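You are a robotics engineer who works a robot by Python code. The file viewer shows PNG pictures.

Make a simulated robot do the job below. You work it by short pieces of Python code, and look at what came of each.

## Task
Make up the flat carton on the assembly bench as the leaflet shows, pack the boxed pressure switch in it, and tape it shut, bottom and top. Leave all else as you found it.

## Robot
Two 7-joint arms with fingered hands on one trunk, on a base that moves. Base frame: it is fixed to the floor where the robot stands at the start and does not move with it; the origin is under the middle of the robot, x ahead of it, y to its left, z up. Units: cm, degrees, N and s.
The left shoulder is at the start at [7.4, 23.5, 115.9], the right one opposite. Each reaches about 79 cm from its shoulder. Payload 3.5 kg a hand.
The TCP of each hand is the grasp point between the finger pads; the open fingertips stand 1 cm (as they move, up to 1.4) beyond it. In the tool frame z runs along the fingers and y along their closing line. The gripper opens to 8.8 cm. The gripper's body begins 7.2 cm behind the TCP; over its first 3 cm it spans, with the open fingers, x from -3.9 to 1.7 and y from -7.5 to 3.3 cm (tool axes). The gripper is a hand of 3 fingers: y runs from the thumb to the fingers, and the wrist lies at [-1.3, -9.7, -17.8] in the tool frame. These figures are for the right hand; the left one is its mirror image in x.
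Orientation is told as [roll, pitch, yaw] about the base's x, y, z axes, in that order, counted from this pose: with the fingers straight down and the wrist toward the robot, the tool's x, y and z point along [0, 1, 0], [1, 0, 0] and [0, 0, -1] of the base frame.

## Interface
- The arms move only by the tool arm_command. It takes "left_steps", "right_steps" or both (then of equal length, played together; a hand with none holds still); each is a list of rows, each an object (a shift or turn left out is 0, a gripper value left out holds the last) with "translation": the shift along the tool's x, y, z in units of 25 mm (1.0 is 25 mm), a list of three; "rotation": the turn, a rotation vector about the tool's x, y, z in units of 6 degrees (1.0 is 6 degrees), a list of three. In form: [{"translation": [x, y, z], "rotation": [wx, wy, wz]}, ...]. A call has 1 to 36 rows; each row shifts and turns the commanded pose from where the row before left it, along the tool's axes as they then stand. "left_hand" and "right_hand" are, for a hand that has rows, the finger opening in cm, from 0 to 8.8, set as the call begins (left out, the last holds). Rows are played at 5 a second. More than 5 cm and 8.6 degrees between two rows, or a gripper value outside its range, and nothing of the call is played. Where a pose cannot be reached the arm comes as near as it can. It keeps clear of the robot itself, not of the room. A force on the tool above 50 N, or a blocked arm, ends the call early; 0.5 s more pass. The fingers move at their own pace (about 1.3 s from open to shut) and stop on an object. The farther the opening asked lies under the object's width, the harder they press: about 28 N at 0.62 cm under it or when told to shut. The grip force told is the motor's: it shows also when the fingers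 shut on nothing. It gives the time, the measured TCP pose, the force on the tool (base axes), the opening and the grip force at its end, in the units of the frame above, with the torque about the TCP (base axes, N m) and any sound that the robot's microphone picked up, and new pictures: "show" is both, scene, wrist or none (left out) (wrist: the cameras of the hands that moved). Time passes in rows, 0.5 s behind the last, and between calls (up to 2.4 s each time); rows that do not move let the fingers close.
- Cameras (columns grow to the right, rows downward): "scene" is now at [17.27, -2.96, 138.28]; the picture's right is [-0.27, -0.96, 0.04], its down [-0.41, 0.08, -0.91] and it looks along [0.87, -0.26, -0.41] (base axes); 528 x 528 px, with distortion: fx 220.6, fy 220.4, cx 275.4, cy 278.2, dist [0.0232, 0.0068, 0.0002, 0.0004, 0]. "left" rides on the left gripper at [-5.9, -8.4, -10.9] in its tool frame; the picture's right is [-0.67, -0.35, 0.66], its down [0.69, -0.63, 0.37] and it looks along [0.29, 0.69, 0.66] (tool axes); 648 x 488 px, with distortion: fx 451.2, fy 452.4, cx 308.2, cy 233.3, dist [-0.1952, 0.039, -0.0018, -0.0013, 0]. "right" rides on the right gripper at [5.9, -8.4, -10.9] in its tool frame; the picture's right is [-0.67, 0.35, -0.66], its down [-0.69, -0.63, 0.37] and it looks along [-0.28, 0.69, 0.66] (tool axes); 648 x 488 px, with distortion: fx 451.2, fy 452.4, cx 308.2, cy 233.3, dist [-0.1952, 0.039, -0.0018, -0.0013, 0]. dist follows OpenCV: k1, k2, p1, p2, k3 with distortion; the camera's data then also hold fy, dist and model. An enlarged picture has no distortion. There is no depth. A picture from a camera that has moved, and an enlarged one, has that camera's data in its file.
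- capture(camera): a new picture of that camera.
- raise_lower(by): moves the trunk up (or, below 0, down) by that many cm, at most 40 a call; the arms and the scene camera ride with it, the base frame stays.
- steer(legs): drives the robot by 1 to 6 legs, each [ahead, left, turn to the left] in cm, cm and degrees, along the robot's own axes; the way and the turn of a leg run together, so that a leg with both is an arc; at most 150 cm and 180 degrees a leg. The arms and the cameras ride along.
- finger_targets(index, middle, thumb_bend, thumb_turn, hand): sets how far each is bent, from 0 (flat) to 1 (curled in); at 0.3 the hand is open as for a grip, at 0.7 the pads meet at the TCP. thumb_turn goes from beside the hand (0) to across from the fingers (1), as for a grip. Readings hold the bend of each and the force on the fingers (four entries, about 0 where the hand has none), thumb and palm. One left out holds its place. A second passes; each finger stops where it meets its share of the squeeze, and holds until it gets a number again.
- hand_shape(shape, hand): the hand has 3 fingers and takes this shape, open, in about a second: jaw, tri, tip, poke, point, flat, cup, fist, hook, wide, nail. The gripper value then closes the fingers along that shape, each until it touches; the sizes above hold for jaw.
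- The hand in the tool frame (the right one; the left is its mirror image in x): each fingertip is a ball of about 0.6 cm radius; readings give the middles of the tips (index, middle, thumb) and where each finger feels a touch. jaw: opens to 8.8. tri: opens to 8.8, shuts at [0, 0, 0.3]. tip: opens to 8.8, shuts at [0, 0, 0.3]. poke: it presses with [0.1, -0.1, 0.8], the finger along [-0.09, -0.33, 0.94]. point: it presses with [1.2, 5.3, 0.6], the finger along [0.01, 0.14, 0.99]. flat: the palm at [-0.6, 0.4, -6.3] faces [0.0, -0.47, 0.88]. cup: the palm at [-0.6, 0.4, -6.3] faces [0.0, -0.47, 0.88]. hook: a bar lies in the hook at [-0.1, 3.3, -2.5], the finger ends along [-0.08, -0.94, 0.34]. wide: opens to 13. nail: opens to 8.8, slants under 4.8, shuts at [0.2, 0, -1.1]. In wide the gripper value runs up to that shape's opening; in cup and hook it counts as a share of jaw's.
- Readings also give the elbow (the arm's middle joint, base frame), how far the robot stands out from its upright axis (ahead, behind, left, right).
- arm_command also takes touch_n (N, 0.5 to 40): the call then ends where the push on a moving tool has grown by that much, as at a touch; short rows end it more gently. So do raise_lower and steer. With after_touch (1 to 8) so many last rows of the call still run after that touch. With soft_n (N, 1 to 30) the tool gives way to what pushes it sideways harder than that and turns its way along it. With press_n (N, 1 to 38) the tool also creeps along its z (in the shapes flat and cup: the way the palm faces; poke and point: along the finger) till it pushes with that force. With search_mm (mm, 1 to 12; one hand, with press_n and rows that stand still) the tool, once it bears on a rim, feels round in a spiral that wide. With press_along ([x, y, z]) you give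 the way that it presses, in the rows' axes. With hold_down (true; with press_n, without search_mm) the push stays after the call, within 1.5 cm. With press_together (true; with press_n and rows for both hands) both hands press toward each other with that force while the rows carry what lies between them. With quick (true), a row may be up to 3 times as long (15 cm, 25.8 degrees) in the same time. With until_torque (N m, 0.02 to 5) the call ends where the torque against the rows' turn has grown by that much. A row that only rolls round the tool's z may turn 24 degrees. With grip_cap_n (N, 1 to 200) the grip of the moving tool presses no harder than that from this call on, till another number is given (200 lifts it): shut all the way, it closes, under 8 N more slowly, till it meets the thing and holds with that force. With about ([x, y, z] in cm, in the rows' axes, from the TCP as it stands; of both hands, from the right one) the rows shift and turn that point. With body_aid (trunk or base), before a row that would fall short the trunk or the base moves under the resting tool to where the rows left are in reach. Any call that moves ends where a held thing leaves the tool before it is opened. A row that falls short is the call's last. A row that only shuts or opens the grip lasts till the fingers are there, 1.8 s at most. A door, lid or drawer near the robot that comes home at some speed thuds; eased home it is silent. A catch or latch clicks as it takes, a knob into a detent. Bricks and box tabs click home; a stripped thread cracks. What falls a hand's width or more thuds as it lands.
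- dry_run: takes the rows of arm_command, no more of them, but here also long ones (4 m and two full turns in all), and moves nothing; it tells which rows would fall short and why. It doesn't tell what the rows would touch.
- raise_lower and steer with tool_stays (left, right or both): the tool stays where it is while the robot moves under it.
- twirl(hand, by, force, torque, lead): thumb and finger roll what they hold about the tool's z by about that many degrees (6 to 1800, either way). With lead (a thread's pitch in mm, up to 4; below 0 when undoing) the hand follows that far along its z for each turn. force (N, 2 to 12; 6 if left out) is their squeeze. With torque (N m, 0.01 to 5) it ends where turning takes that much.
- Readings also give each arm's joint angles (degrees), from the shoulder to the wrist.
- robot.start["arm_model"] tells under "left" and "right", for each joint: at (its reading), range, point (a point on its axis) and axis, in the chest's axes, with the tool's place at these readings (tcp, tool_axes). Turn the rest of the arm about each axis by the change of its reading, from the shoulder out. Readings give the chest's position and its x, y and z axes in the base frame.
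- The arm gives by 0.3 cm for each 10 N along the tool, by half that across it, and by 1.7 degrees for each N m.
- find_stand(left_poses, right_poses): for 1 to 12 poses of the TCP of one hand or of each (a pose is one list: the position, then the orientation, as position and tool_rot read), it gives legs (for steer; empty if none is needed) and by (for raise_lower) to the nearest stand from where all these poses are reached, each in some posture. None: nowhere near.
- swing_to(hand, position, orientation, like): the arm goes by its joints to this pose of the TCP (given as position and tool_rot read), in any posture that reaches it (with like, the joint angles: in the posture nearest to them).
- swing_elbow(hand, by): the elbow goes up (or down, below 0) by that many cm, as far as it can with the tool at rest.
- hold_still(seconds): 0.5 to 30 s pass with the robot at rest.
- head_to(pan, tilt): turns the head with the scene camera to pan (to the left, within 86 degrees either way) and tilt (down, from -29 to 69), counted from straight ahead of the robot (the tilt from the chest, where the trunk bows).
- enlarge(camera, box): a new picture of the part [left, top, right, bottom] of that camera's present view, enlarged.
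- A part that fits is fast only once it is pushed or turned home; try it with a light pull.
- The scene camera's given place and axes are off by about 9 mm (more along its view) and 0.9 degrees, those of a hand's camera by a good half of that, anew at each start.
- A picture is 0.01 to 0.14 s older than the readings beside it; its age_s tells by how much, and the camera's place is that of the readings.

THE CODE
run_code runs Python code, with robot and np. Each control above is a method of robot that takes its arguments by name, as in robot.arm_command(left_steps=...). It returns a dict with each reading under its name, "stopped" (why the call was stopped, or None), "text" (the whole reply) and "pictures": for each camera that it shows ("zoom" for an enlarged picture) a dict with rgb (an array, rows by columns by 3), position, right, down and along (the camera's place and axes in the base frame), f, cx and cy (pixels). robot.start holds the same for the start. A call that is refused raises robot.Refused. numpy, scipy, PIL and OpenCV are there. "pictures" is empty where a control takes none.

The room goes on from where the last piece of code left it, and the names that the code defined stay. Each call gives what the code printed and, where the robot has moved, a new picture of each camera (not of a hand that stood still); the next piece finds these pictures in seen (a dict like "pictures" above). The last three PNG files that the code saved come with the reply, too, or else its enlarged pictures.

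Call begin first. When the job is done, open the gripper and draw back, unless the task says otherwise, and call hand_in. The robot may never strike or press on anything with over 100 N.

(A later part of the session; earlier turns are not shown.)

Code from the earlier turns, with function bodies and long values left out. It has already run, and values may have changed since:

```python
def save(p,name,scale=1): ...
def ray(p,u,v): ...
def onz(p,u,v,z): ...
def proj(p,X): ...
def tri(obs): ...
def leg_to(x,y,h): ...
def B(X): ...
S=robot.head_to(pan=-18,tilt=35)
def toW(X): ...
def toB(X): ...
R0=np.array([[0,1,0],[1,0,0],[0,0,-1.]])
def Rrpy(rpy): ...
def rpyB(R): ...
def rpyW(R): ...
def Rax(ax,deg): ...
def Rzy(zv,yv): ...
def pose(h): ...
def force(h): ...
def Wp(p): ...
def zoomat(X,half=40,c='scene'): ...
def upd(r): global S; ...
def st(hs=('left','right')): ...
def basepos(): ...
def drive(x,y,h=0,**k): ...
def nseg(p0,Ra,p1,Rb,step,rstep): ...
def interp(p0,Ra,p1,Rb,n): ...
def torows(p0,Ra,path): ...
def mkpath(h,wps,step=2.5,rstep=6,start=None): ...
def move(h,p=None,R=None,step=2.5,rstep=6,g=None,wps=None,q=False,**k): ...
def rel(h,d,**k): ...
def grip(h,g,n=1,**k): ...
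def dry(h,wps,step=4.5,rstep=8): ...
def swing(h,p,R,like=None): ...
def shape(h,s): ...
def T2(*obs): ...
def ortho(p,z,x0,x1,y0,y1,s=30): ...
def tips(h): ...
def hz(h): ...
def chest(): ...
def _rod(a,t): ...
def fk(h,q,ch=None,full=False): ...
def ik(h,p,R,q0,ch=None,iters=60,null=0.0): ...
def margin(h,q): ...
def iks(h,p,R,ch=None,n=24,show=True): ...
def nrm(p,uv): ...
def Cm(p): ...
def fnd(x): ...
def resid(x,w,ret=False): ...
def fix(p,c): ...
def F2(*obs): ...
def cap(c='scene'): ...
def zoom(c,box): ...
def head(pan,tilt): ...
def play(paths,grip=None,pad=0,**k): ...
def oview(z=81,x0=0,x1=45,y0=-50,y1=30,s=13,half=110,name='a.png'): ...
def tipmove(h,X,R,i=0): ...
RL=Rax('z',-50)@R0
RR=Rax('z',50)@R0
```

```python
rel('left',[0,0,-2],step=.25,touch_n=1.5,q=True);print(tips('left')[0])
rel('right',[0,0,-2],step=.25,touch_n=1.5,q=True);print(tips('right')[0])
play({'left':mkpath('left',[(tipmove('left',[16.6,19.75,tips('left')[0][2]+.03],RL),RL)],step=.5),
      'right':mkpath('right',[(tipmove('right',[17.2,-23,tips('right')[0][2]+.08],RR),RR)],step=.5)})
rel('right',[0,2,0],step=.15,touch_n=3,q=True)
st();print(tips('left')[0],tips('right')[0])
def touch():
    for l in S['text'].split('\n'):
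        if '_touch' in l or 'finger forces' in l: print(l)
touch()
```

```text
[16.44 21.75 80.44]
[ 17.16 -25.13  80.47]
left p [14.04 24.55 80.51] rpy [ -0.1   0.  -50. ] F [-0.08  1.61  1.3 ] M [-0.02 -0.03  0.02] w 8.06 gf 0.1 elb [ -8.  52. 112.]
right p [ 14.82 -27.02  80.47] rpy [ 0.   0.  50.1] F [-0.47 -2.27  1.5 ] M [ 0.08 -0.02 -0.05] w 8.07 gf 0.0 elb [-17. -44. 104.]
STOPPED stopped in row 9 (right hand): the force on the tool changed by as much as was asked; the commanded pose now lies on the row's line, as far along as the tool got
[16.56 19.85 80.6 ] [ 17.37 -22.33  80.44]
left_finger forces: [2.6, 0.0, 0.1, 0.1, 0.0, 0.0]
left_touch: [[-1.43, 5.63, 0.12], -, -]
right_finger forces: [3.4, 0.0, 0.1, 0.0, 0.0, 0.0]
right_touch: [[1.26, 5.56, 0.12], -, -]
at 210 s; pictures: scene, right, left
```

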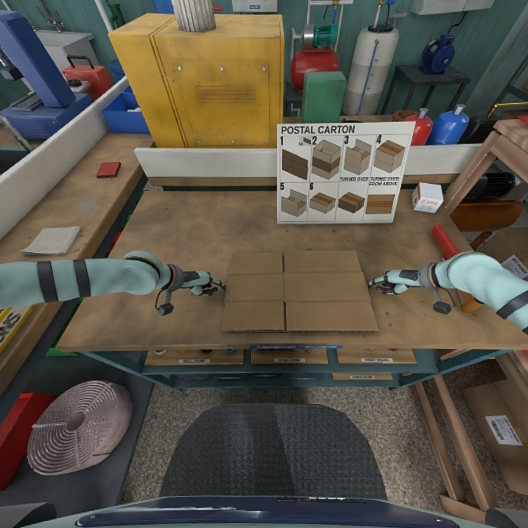

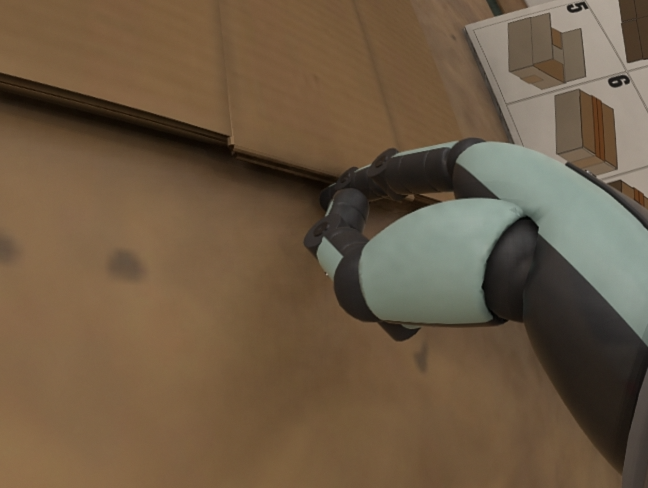

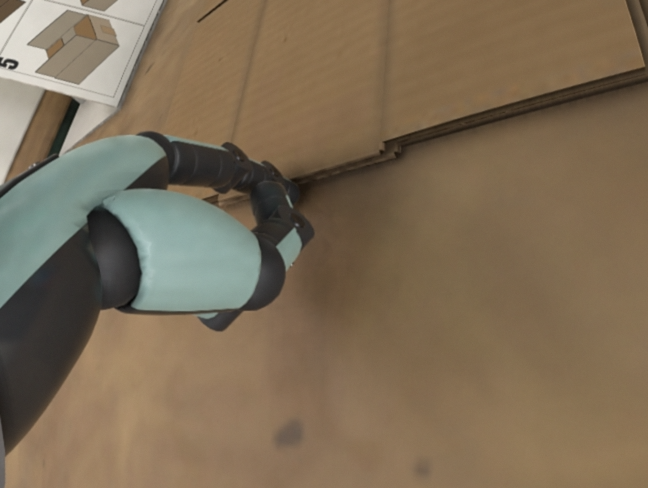

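```python
def along(h,d):
    d=np.array(d,float);return (pose(h)[1].T@d/np.linalg.norm(d)).tolist()
rel('right',[0,0,0.1],pad=5,press_n=9,press_along=along('right',[0,1,0]));st('left');touch()
rel('right',[0,0.15,2.5],step=.25,pad=2,press_n=9,press_along=along('right',[0,1,0]));st('left');touch()
print(tips('left')[0],tips('right')[0])
z=zoomat([10,0,85],100);save(z,'a.png',2)
```

```text
right p [ 14.86 -26.73  80.48] rpy [ 0.2  0.1 49.6] F [ 0.43 -7.66  1.4 ] M [ 0.04  0.01 -0.2 ] w 8.07 gf 0.0 elb [-17. -44. 104.]
left p [14.07 24.59 80.52] rpy [  0.   -0.2 -49.9] F [-0.17  4.71  1.9 ] M [-0.1   0.    0.08] w 8.06 gf 0.0 elb [ -8.  52. 113.]
left_finger forces: [5.9, 0.0, 0.0, 0.0, 0.0, 0.0]
left_touch: [[-1.43, 5.5, 0.12], -, -]
right_finger forces: [7.2, 0.0, 0.0, 0.0, 0.0, 0.0]
right_touch: [[1.43, 5.66, -0.11], -, -]
right p [ 14.74 -26.64  82.92] rpy [ 0.2  0.2 49.6] F [ 1.08 -9.47  0.1 ] M [-0.01  0.   -0.23] w 0.0 gf 0.1 elb [-17. -45. 105.]
left p [14.1  24.83 80.41] rpy [  0.1  -0.1 -49.7] F [-0.13  8.82  1.  ] M [-0.04 -0.07  0.21] w 8.06 gf 0.1 elb [ -8.  52. 113.]
left_finger forces: [9.8, 0.0, 0.0, 0.0, 0.0, 0.1]
left_touch: [[-1.57, 5.59, 0.06], -, -]
right_finger forces: [9.3, 0.1, 0.0, 0.1, 0.0, 0.0]
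right_touch: [[1.61, 5.71, -0.09], -, -]
[16.76 20.2  80.4 ] [ 17.21 -21.87  82.95]
at 215 s; pictures: scene, right, a.png
```

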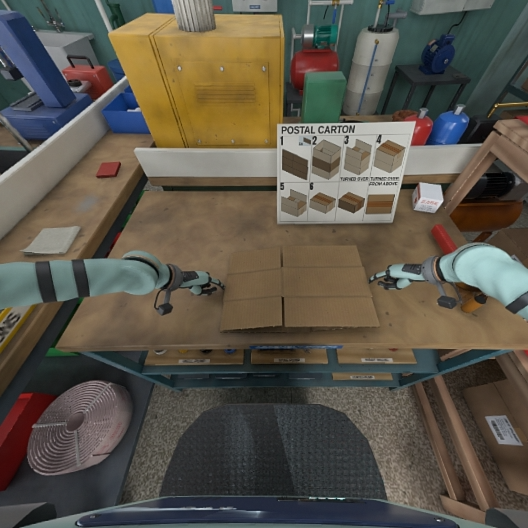

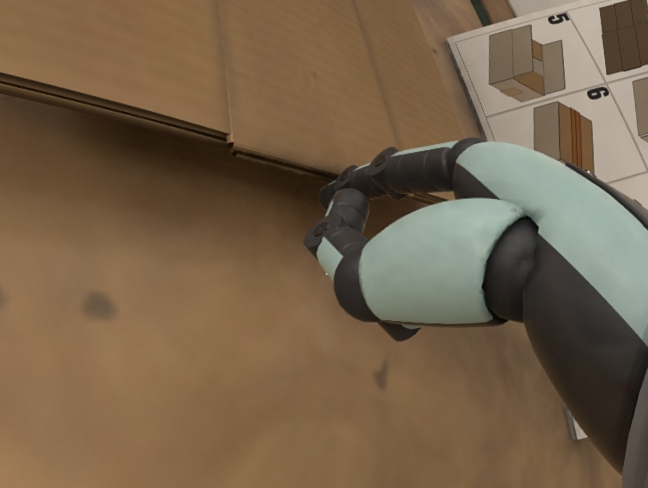

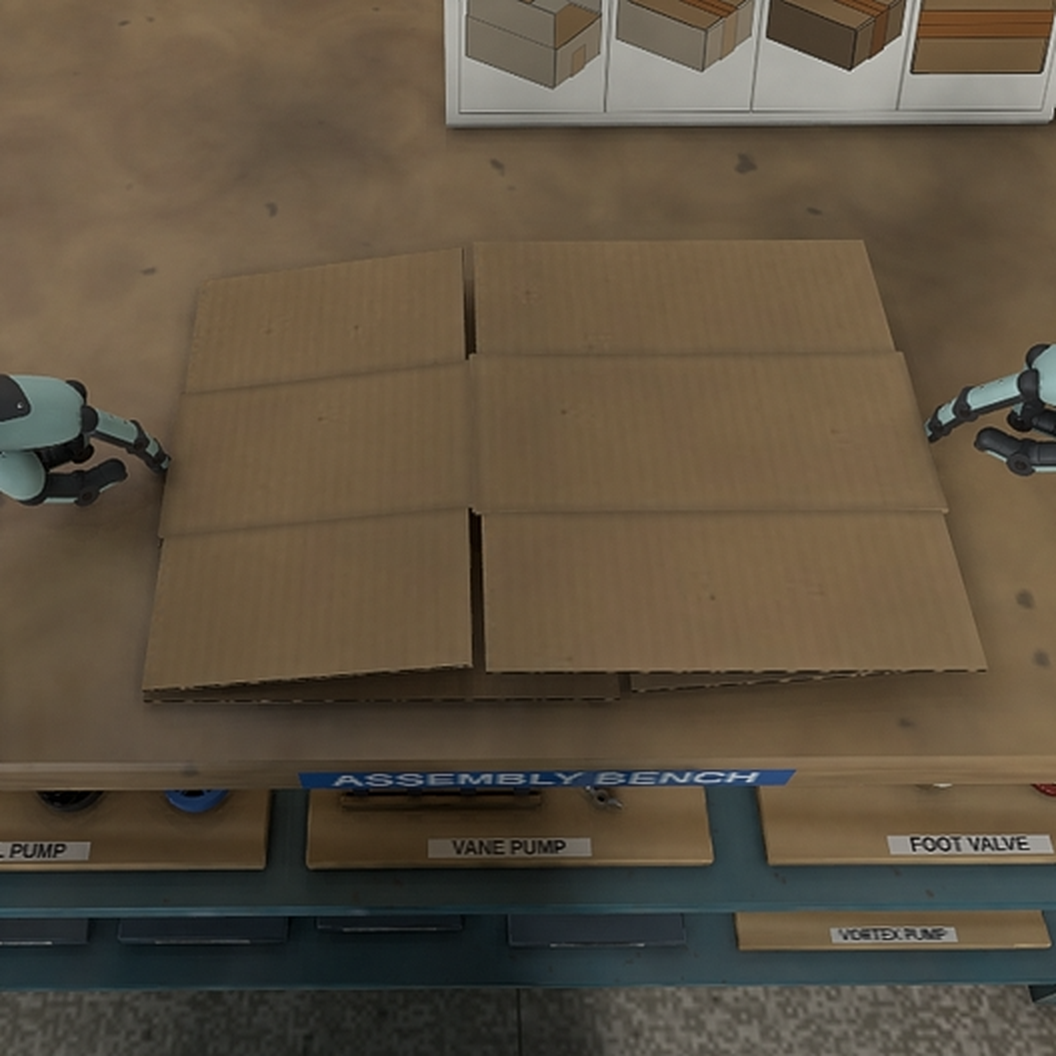

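```python
def arc(th,extra=0): 
    t=np.radians(th);return np.array([17.2,-4.75-17*np.cos(t)-0.6+extra,80.1+17*np.sin(t)])
wps=[(tipmove('right',arc(th,e),RR),RR) for th,e in [(14,.15),(18,.05),(22,0),(26,0),(30,0),(35,0)]]
move('right',wps=wps,step=.4,pad=3);st('left');touch()
print(tips('left')[0],tips('right')[0])
z=zoomat([10,0,85],100);save(z,'a.png',2)
```

```text
right p [ 14.8  -23.85  90.1 ] rpy [-0.2 -0.5 50.2] F [-0.07 -7.27  3.3 ] M [ 0.21 -0.05 -0.19] w 8.06 gf 0.0 elb [-16. -46. 108.]
left p [14.06 24.86 80.36] rpy [  0.1   0.  -49.7] F [ 0.65  7.71 -0.3 ] M [-0.02 -0.    0.19] w 0.0 gf 0.0 elb [ -8.  52. 113.]
left_finger forces: [8.6, 0.0, 0.0, 0.0, 0.0, 0.1]
left_touch: [[-1.44, 5.86, -0.11], -, -]
right_finger forces: [7.6, 0.1, 0.0, 0.0, 0.0, 0.0]
right_touch: [[1.43, 5.83, -0.16], -, -]
[16.62 20.02 80.41] [ 17.32 -19.1   90.16]
at 220 s; pictures: scene, right, left, a.png
```

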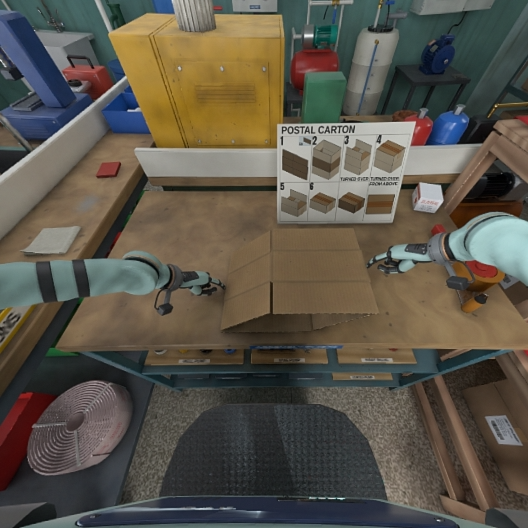

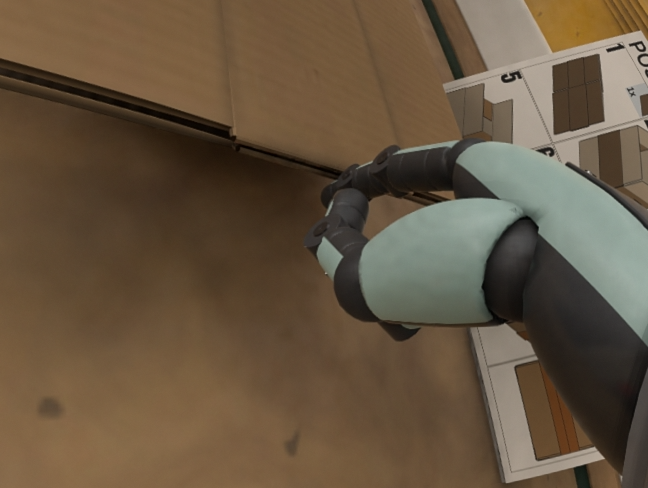

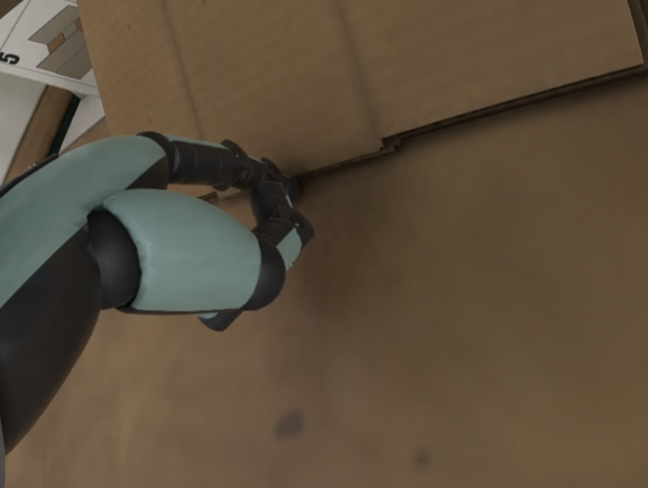

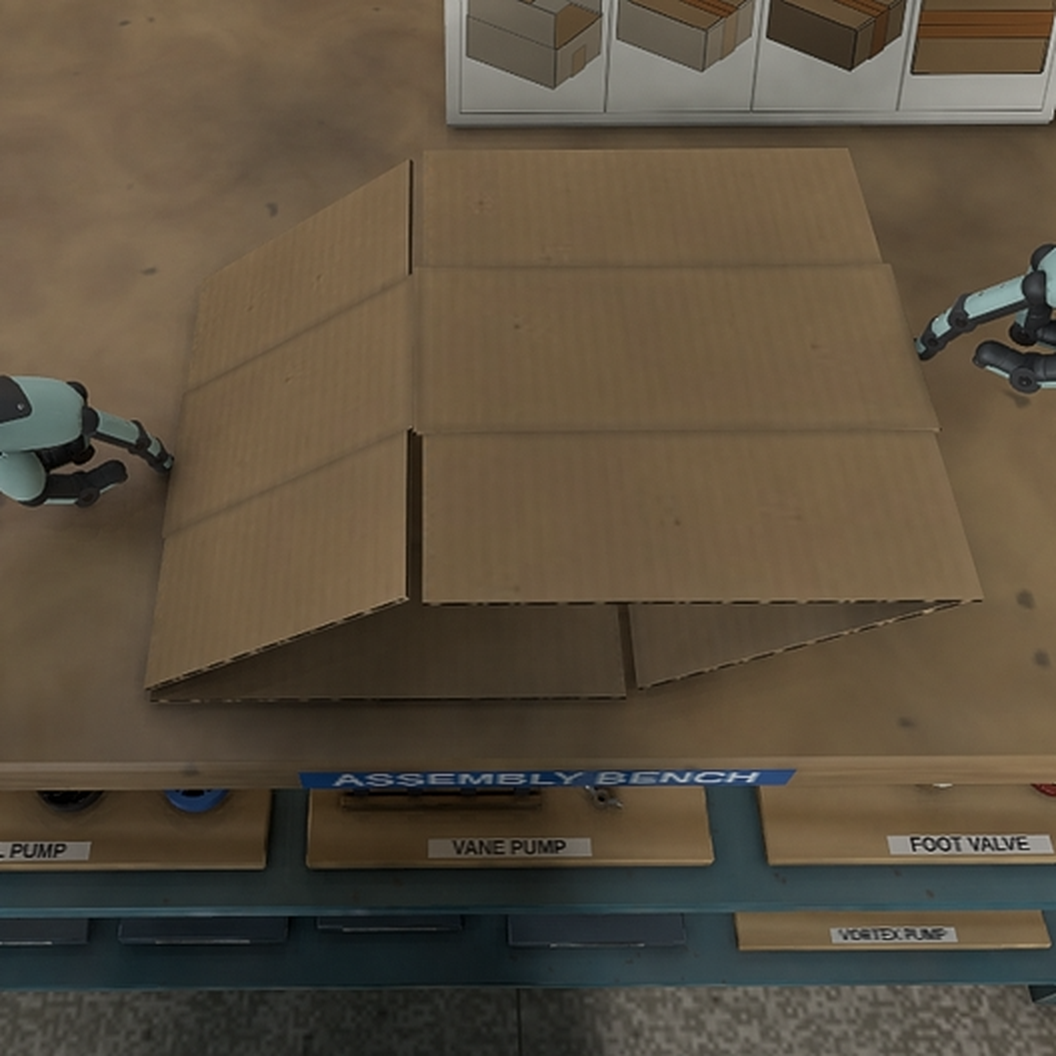

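```python
def arcpose(th,beta,s,extra=0):
    t=np.radians(th);b=np.radians(beta)
    C=np.array([17.2,-4.75-17*np.cos(t),80.2+17*np.sin(t)])
    n=np.array([0,-np.cos(b),np.sin(b)]);u=np.array([0,np.sin(b),np.cos(b)])
    R=Rax('x',-beta)@RR
    return tipmove('right',C+n*(0.6-extra)-s*u,R),R
print(arcpose(60,20,1)[1][:,2])
for seg in [[(40,3,.3),(45,6,.6),(50,10,.8)],[(55,13,1),(60,16,1.1),(65,19,1.2)],[(70,22,1.2),(75,25,1.2),(80,28,1.2),(85,30,1.2)]]:
    move('right',wps=[arcpose(*a) for a in seg],step=.5,rstep=2,pad=4);st('left');touch()
    t=np.radians(seg[-1][0]);F=force('right');print('torque',(-F[1]*np.sin(t)-F[2]*np.cos(t))*.17)
z=zoomat([10,5,88],100);save(z,'a.png',2)
```

```text
[ 0.   -0.34 -0.94]
right p [ 14.64 -21.14  93.31] rpy [-6.4  7.8 49.7] F [ 0.06 -3.51  2.9 ] M [ 0.14 -0.05 -0.08] w 0.0 gf 0.0 elb [-12. -45. 111.]
left p [14.12 24.74 80.43] rpy [  0.2   0.1 -49.8] F [-0.58  5.7   0.  ] M [-0.02 -0.03  0.08] w 0.0 gf 0.1 elb [ -8.  52. 113.]
left_finger forces: [5.1, 0.0, 0.0, 0.1, 0.0, 0.1]
left_touch: [[-1.48, 5.73, -0.01], -, -]
right_finger forces: [5.3, 0.1, 0.0, 0.0, 0.1, 0.0]
right_touch: [[1.5, 5.55, -1.12], -, -]
torque 0.14032073188726618
right p [ 14.75 -17.33  96.11] rpy [-12.6  14.5  48.5] F [ 0.62 -1.59  0.3 ] M [ 0.03 -0.03 -0.04] w 0.0 gf 0.0 elb [ -8. -42. 112.]
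left p [14.16 24.72 80.41] rpy [ -0.1  -0.1 -50. ] F [ 0.49  2.05 -0.4 ] M [0.05 0.   0.05] w 0.0 gf 0.1 elb [ -7.  52. 113.]
left_finger forces: [3.0, 0.0, 0.0, 0.0, 0.0, 0.1]
left_touch: [[-1.45, 5.68, 0.03], -, -]
right_finger forces: [2.0, 0.1, 0.0, 0.0, 0.1, 0.1]
right_touch: [[1.7, 5.56, -1.8], -, -]
torque 0.22300533234923017
right p [ 14.56 -11.92  98.59] rpy [-20.2  22.7  46.1] F [-0.1  -0.92  0.5 ] M [0.03 0.01 0.  ] w 0.0 gf 0.0 elb [ -2. -36. 115.]
left p [13.98 24.58 80.64] rpy [ -0.1  -0.1 -50. ] F [-0.07 -0.51  0.9 ] M [-0.07 -0.04  0.02] w 8.08 gf 0.0 elb [ -7.  52. 113.]
left_finger forces: [1.3, 0.0, 0.0, 0.0, 0.0, 0.0]
left_touch: [[-1.43, 5.44, 0.04], -, -]
right_finger forces: [1.1, 0.0, 0.0, 0.1, 0.0, 0.0]
right_touch: [[1.6, 5.56, -1.74], -, -]
torque 0.14773280759370472
at 231 s; pictures: scene, right, left, a.png
```

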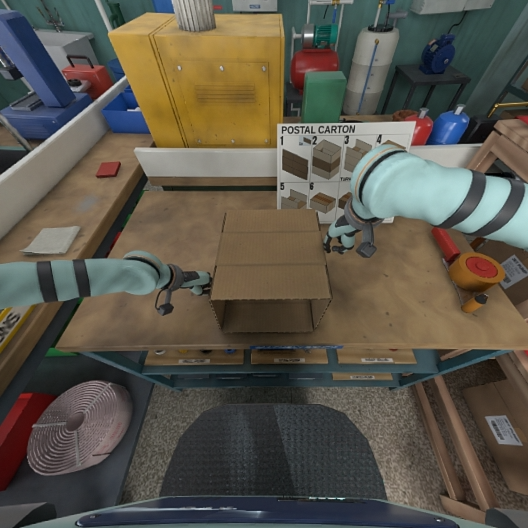

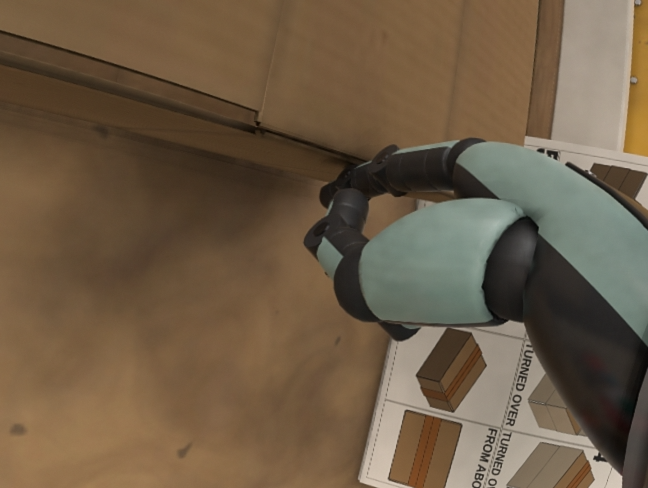

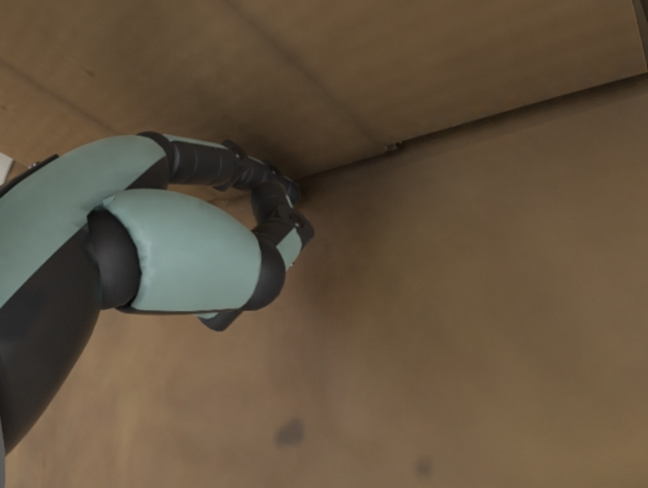

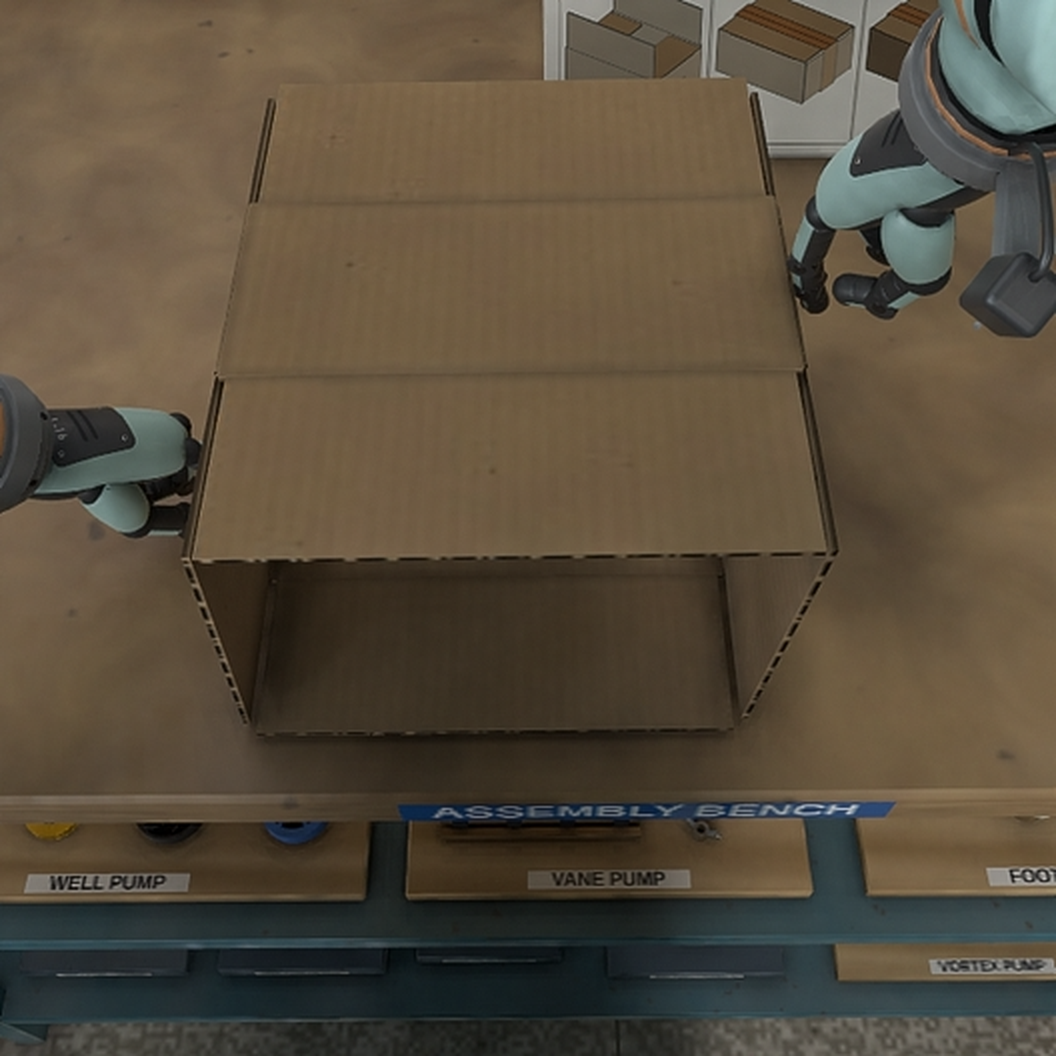

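```python
for a in [(80,28,1.2),(75,25,1.2),(70,22,1.2),(65,19,1.2),(60,16,1.1),(55,13,1),(50,10,.8)]:
    move('right',*arcpose(*a),step=.5,rstep=2,pad=3,q=True);print(a[0],S['right_finger forces'][0],S['left_finger forces'][0])
    if S['right_finger forces'][0]<.15 and a[0]<80: break
z=zoomat([10,5,88],100);save(z,'a.png',2)
```

```text
80 0.7 2.3
75 1.0 0.3
70 0.6 0.6
65 0.6 1.0
60 0.4 0.8
55 0.3 0.1
50 0.2 0.1
at 243 s; pictures: scene, right, a.png
```

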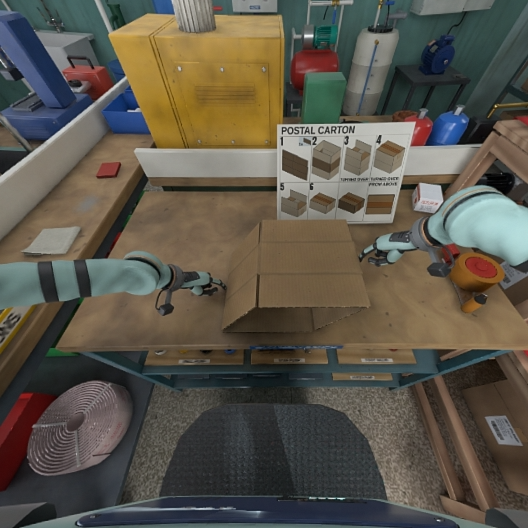

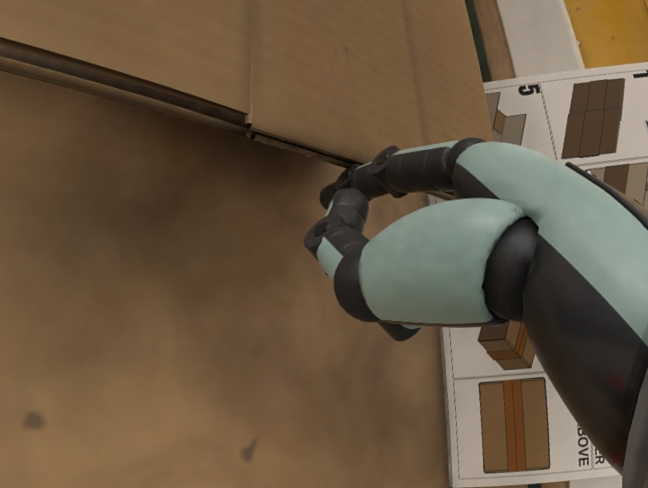

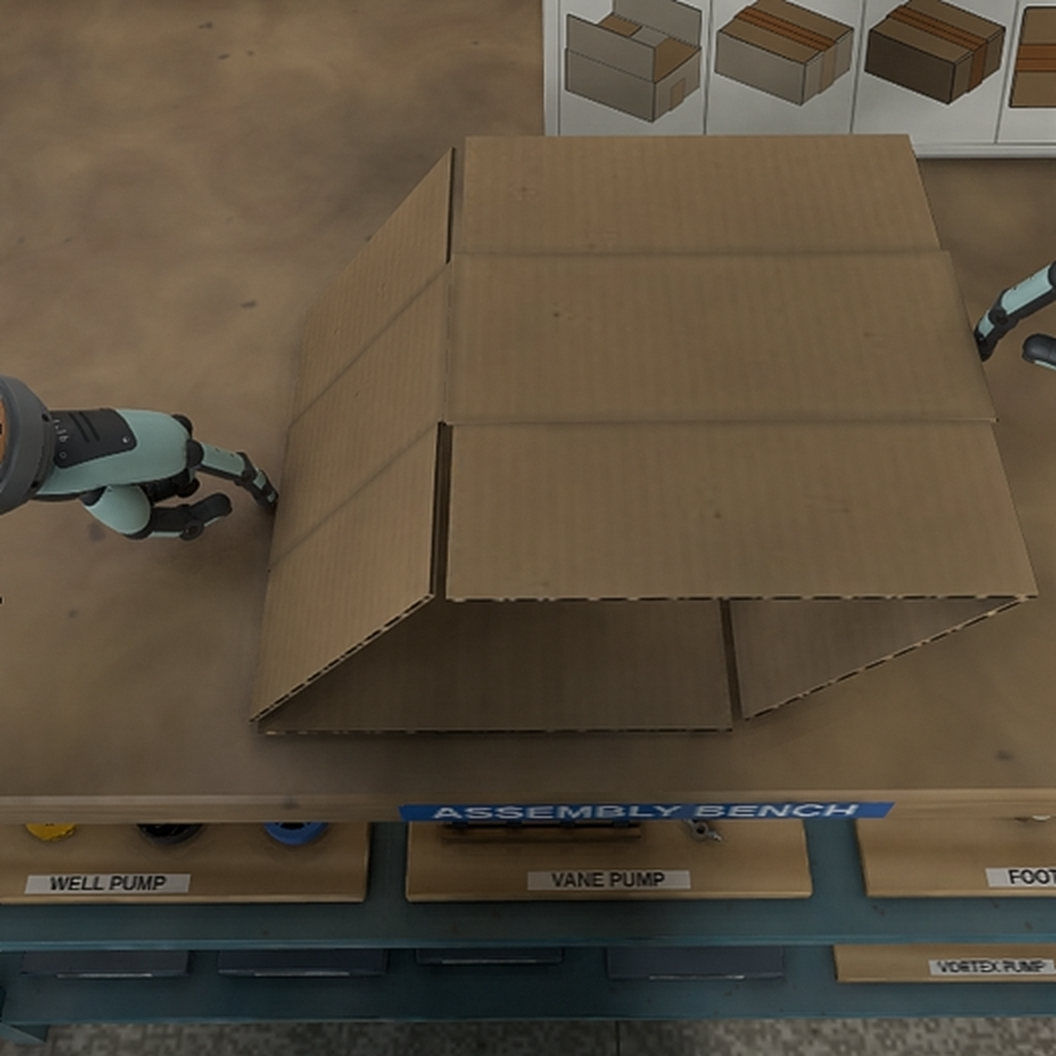

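```python
rel('left',[0,8,4],q=True)
shape('left','flat');shape('left','flat');print(S['left_fingertips'],S['left_bend'])
RL2=Rax('z',-80)@Rax('y',12)@R0
ft=np.array(S['left_fingertips']);print(ft@RL2.T)
move('left',np.array([16.6,24,83])-RL2@ft[:2].mean(0),RL2);print(tips('left'))
z=zoomat([15,22,85],60);save(z,'a.png',1.5)
```

```text
[[-1.04, 8.06, -2.1], [0.9, 8.84, -1.7], [-3.54, 4.67, -3.89]] [0.0, 0.0, 0.32, 0.0]
[[ 0.42 -8.37  0.38]
 [ 2.45 -8.71 -0.18]
 [-2.55 -5.91  2.83]]
left p [15.16 32.38 82.83] rpy [  0.1  12.2 -80.4] F [-0.32 -0.31  0.2 ] M [ 0.03 -0.01  0.01] w 8.04 gf 0.0 elb [ -7.  52. 115.]
[[15.52 24.   83.18]
 [17.55 23.65 82.63]
 [12.6  26.51 85.58]]
at 247 s; pictures: scene, right, left, a.png
```

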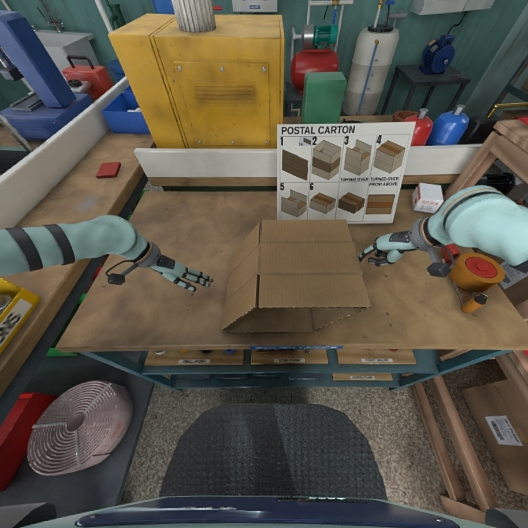

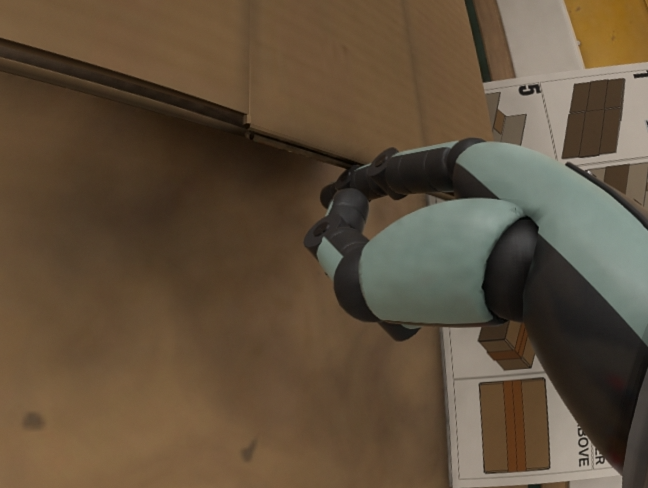

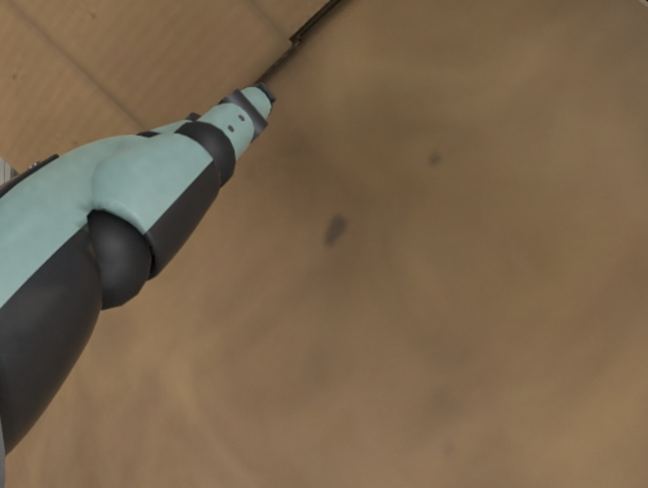

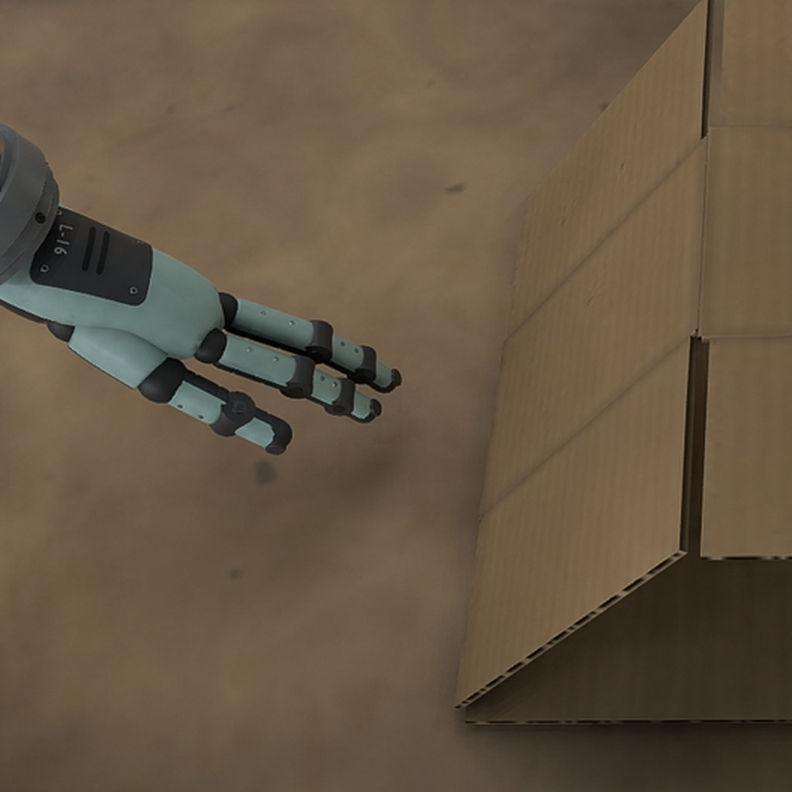

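```python
RL2=Rax('z',-72)@Rax('y',2)@R0
move('left',tipmove('left',[17.6,21.5,80.8],RL2,1),RL2,step=1)
move('left',tipmove('left',[17.6,19.85,80.8],RL2,1),RL2,step=.4);print(tips('left'),S['left_finger forces'])
move('right',wps=[arcpose(*a) for a in [(55,13,1),(60,16,1.1),(65,19,1.2),(70,22,1.2),(75,25,1.2),(80,28,1.2),(85,28,1.2),(90,28,1.2)]],step=.8,rstep=2,pad=2)
print(S['right_finger forces'][0],S['left_finger forces'][:2])
for th in [98,106,114,122]:
    move('right',wps=[arcpose(th-4,28,1.2),arcpose(th,28,1.2)],step=.6,rstep=2,pad=3,q=True);print(th,S['right_finger forces'][0],S['left_finger forces'][:2]);touch()
z=zoomat([10,12,88],100);save(z,'a.png',2)
```

```text
left p [14.11 29.69 79.51] rpy [  0.    1.9 -71.4] F [ 0.22 -0.29  0.5 ] M [-0.02  0.02 -0.03] w 8.04 gf 0.1 elb [ -8.  53. 112.]
left p [13.91 28.08 79.19] rpy [ -0.2   1.9 -71.9] F [-1.06  1.84 -0.6 ] M [ 0.01 -0.    0.01] w 8.04 gf 0.1 elb [ -8.  52. 112.]
[[15.45 20.04 81.03]
 [17.54 19.97 80.49]
 [12.08 22.45 82.88]] [0.0, 0.8, 0.0, 0.2, 0.0, 0.0]
right p [14.65 -9.93 98.61] rpy [-18.5  21.   46.3] F [ 0.01 -2.12  0.  ] M [-0.01 -0.02 -0.03] w 8.05 gf 0.2 elb [ -1. -36. 114.]
1.2 [0.1, 3.5]
98 0.7 [0.1, 0.3]
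left_finger forces: [0.1, 0.3, 0.0, 0.0, 0.0, 0.0]
right_finger forces: [0.7, 0.0, 0.1, 0.1, 0.1, 0.1]
right_touch: [[1.48, 5.56, -1.59], -, -]
106 0.9 [0.0, 0.8]
left_finger forces: [0.0, 0.8, 0.0, 0.0, 0.1, 0.1]
left_touch: [-, [0.48, 9.53, -1.62], -]
right_finger forces: [0.9, 0.0, 0.1, 0.1, 0.1, 0.1]
right_touch: [[1.57, 5.84, -0.36], -, -]
114 1.0 [0.0, 1.8]
left_finger forces: [0.0, 1.8, 0.0, 0.0, 0.1, 0.1]
left_touch: [-, [0.7, 9.41, -1.48], -]
right_finger forces: [1.0, 0.0, 0.0, 0.1, 0.0, 0.0]
right_touch: [[1.62, 5.81, -0.35], -, -]
122 1.1 [0.0, 2.3]
left_finger forces: [0.0, 2.3, 0.1, 0.1, 0.0, 0.0]
left_touch: [-, [0.69, 8.43, -3.21], -]
right_finger forces: [1.1, 0.0, 0.0, 0.1, 0.1, 0.0]
right_touch: [[1.53, 5.62, 0.4], -, -]
at 264 s; pictures: scene, right, left, a.png
```

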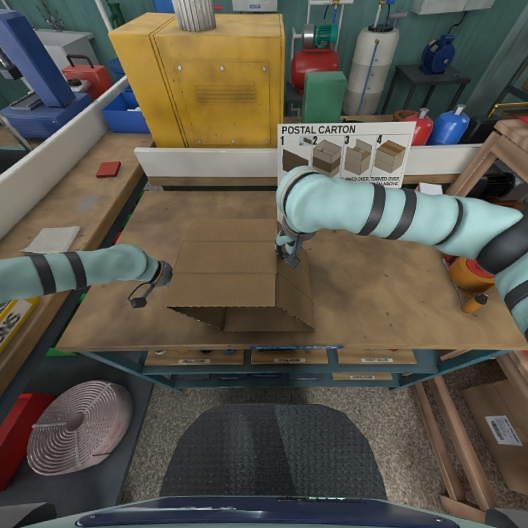

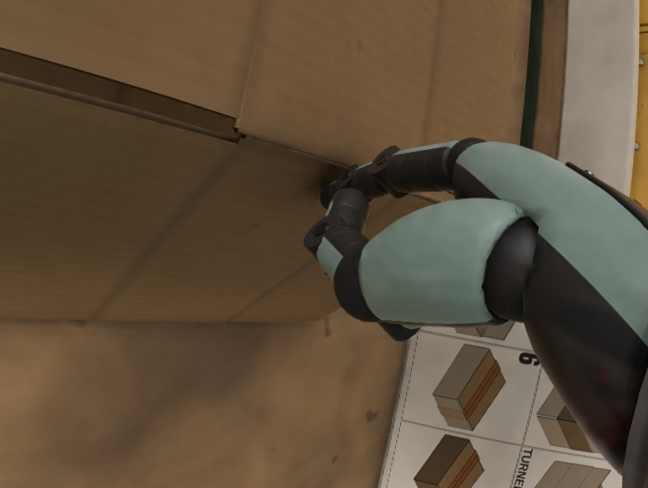

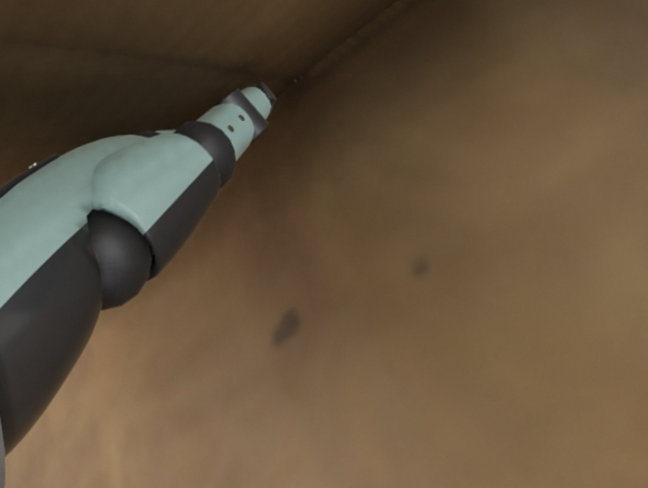

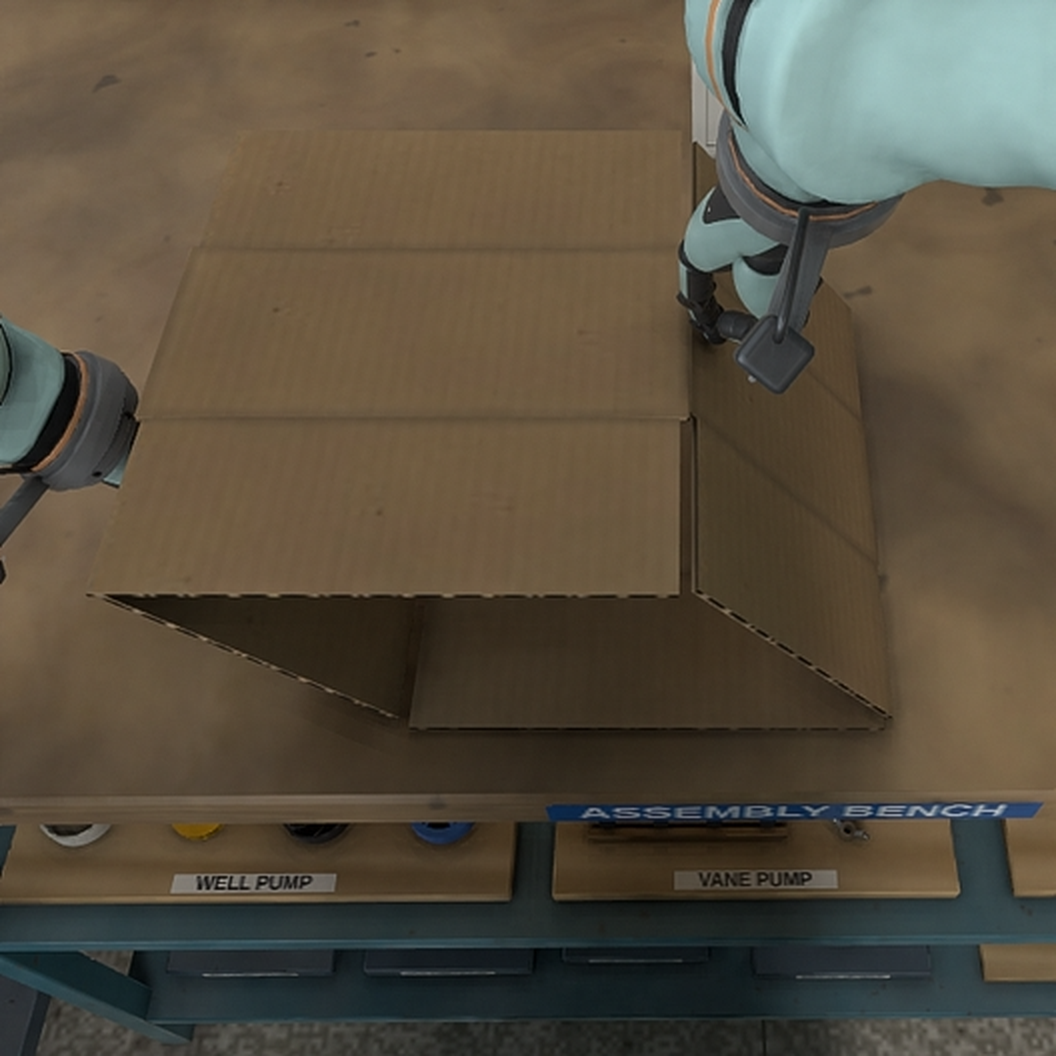

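```python
def onplane(p,u,v,ax,val):
    o,d=ray(p,u,v);return o+d*(val-o[ax])/d[ax]
for uv in [(410,729),(888,729),(692,596),(88,594)]: print(onplane(z,uv[0]/2,uv[1]/2,0,3.1))
for th in [114,106,100,94,88,82,76,70]:
    move('right',wps=[arcpose(th,28,1.2)],step=.6,rstep=2,pad=3,q=True);print(th,S['right_finger forces'][0],S['left_finger forces'][:2])
    if 'right_touch' not in S['text'] and S['right_finger forces'][0]<.15 and th<90: break
z=zoomat([10,12,88],100);save(z,'a.png',2)
```

```text
[ 3.1  18.12 80.46]
[ 3.1  -5.22 80.97]
[ 3.1   4.38 94.63]
[ 3.1  28.12 94.42]
114 0.5 [0.0, 0.8]
106 0.2 [0.1, 0.1]
100 0.3 [0.0, 0.0]
94 0.0 [0.0, 0.0]
88 0.0 [0.1, 0.0]
at 272 s; pictures: scene, right, a.png
```

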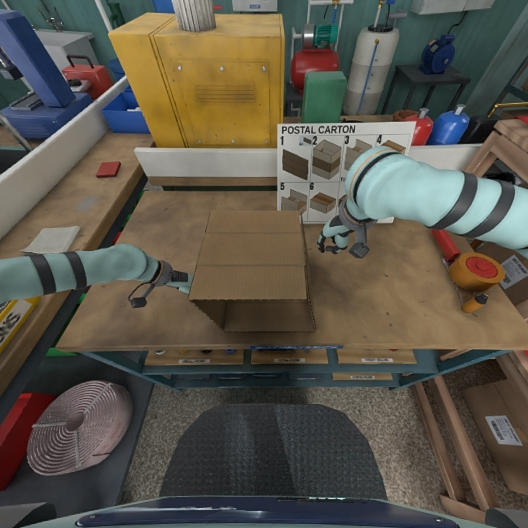

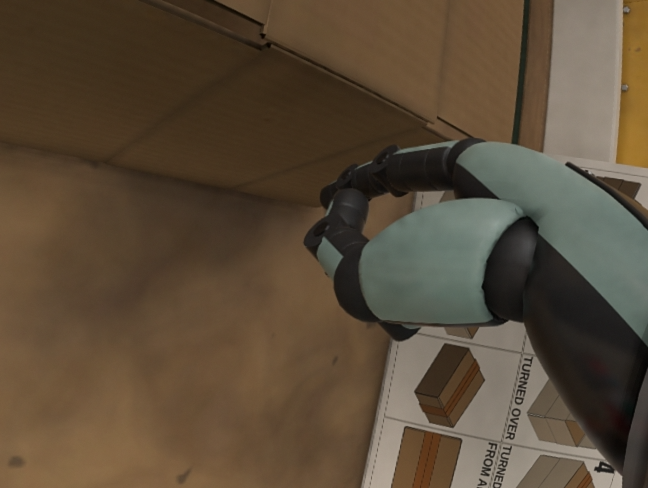

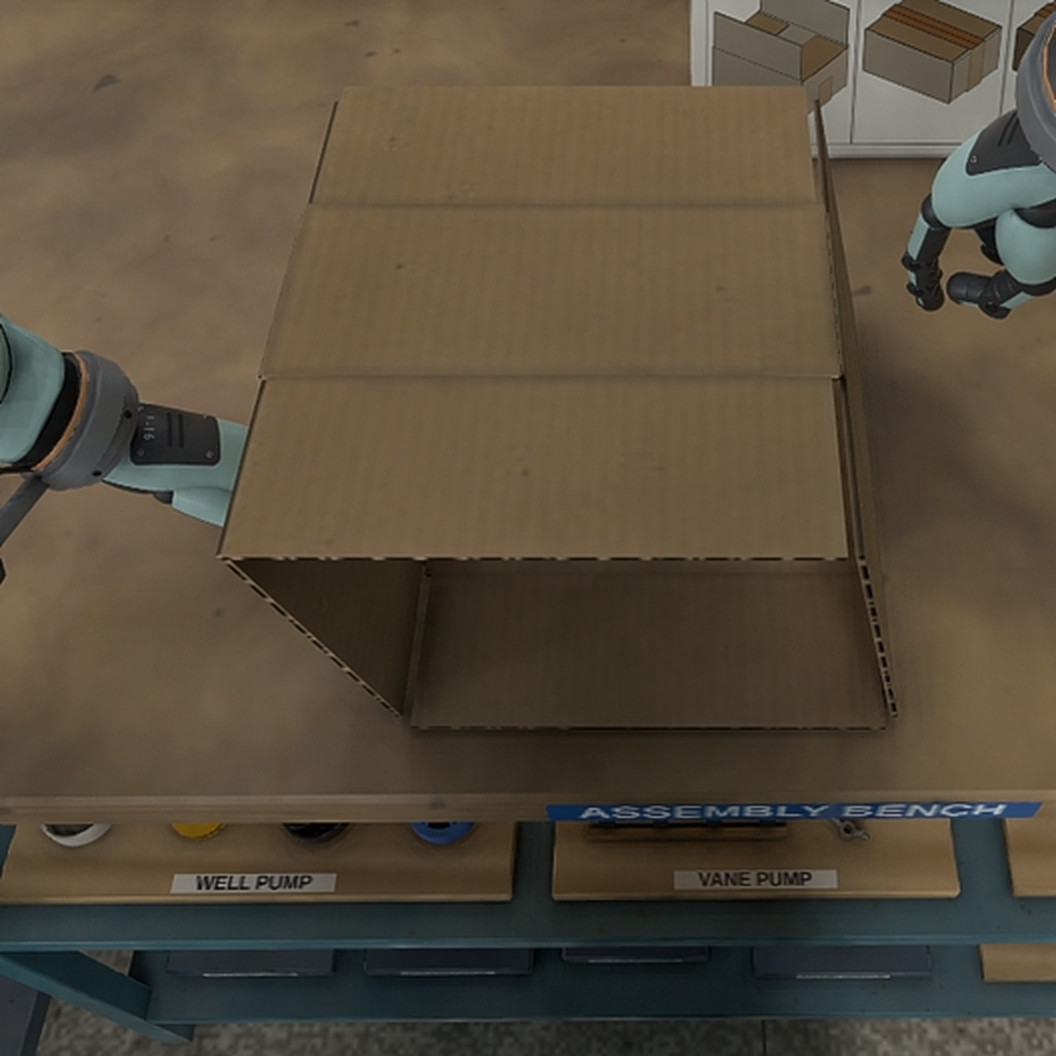

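```python
for uv in [(412,728),(888,728),(858,557),(220,557)]: print(onplane(z,uv[0]/2,uv[1]/2,0,3.1))
rel('left',[0,12,6],q=True)
move('right',[14,-22,92],RR,q=True)
shape('left','point');shape('right','flat');shape('right','flat');shape('left','point')
RR2=Rax('z',72)@Rax('y',2)@R0
move('right',tipmove('right',[17.4,-9,82],RR2,1),RR2,q=True)
move('right',tipmove('right',[17.4,-6.5,80.75],RR2,1),RR2,step=.5);print(tips('right'))
def arcL(th,beta,s):
    t=np.radians(th);b=np.radians(beta)
    C=np.array([16.8,18.6+17*np.cos(t),80.2+17*np.sin(t)])
    n=np.array([0,np.cos(b),np.sin(b)]);u=np.array([0,-np.sin(b),np.cos(b)])
    R=Rax('x',beta)@RL
    return tipmove('left',C+n*0.6-s*u,R),R
p,R=arcL(76,28,1.2)
move('left',wps=[(p+[0,6,0],R),(p+[0,1,0],R)])
z=zoomat([10,8,88],100);save(z,'a.png',2)
```

```text
[ 3.1  17.98 80.53]
[ 3.1  -5.24 81.03]
[ 3.1  -1.76 97.74]
[ 3.1  21.91 97.4 ]
right p [ 13.85 -14.97  79.27] rpy [-0.2  2.1 71.8] F [-0.31  0.32  0.8 ] M [-0.01  0.    0.03] w 0.0 gf 0.0 elb [-12. -40. 101.]
[[15.37 -7.27 80.61]
 [17.46 -6.77 80.55]
 [12.17 -9.37 83.2 ]]
left p [14.54 28.68 98.26] rpy [ 19.   20.6 -46.5] F [ 0.63 -0.01  0.  ] M [ 0.01  0.03 -0.01] w 0.0 gf 0.1 elb [ -6.  51. 124.]
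at 285 s; pictures: scene, right, left, a.png
```

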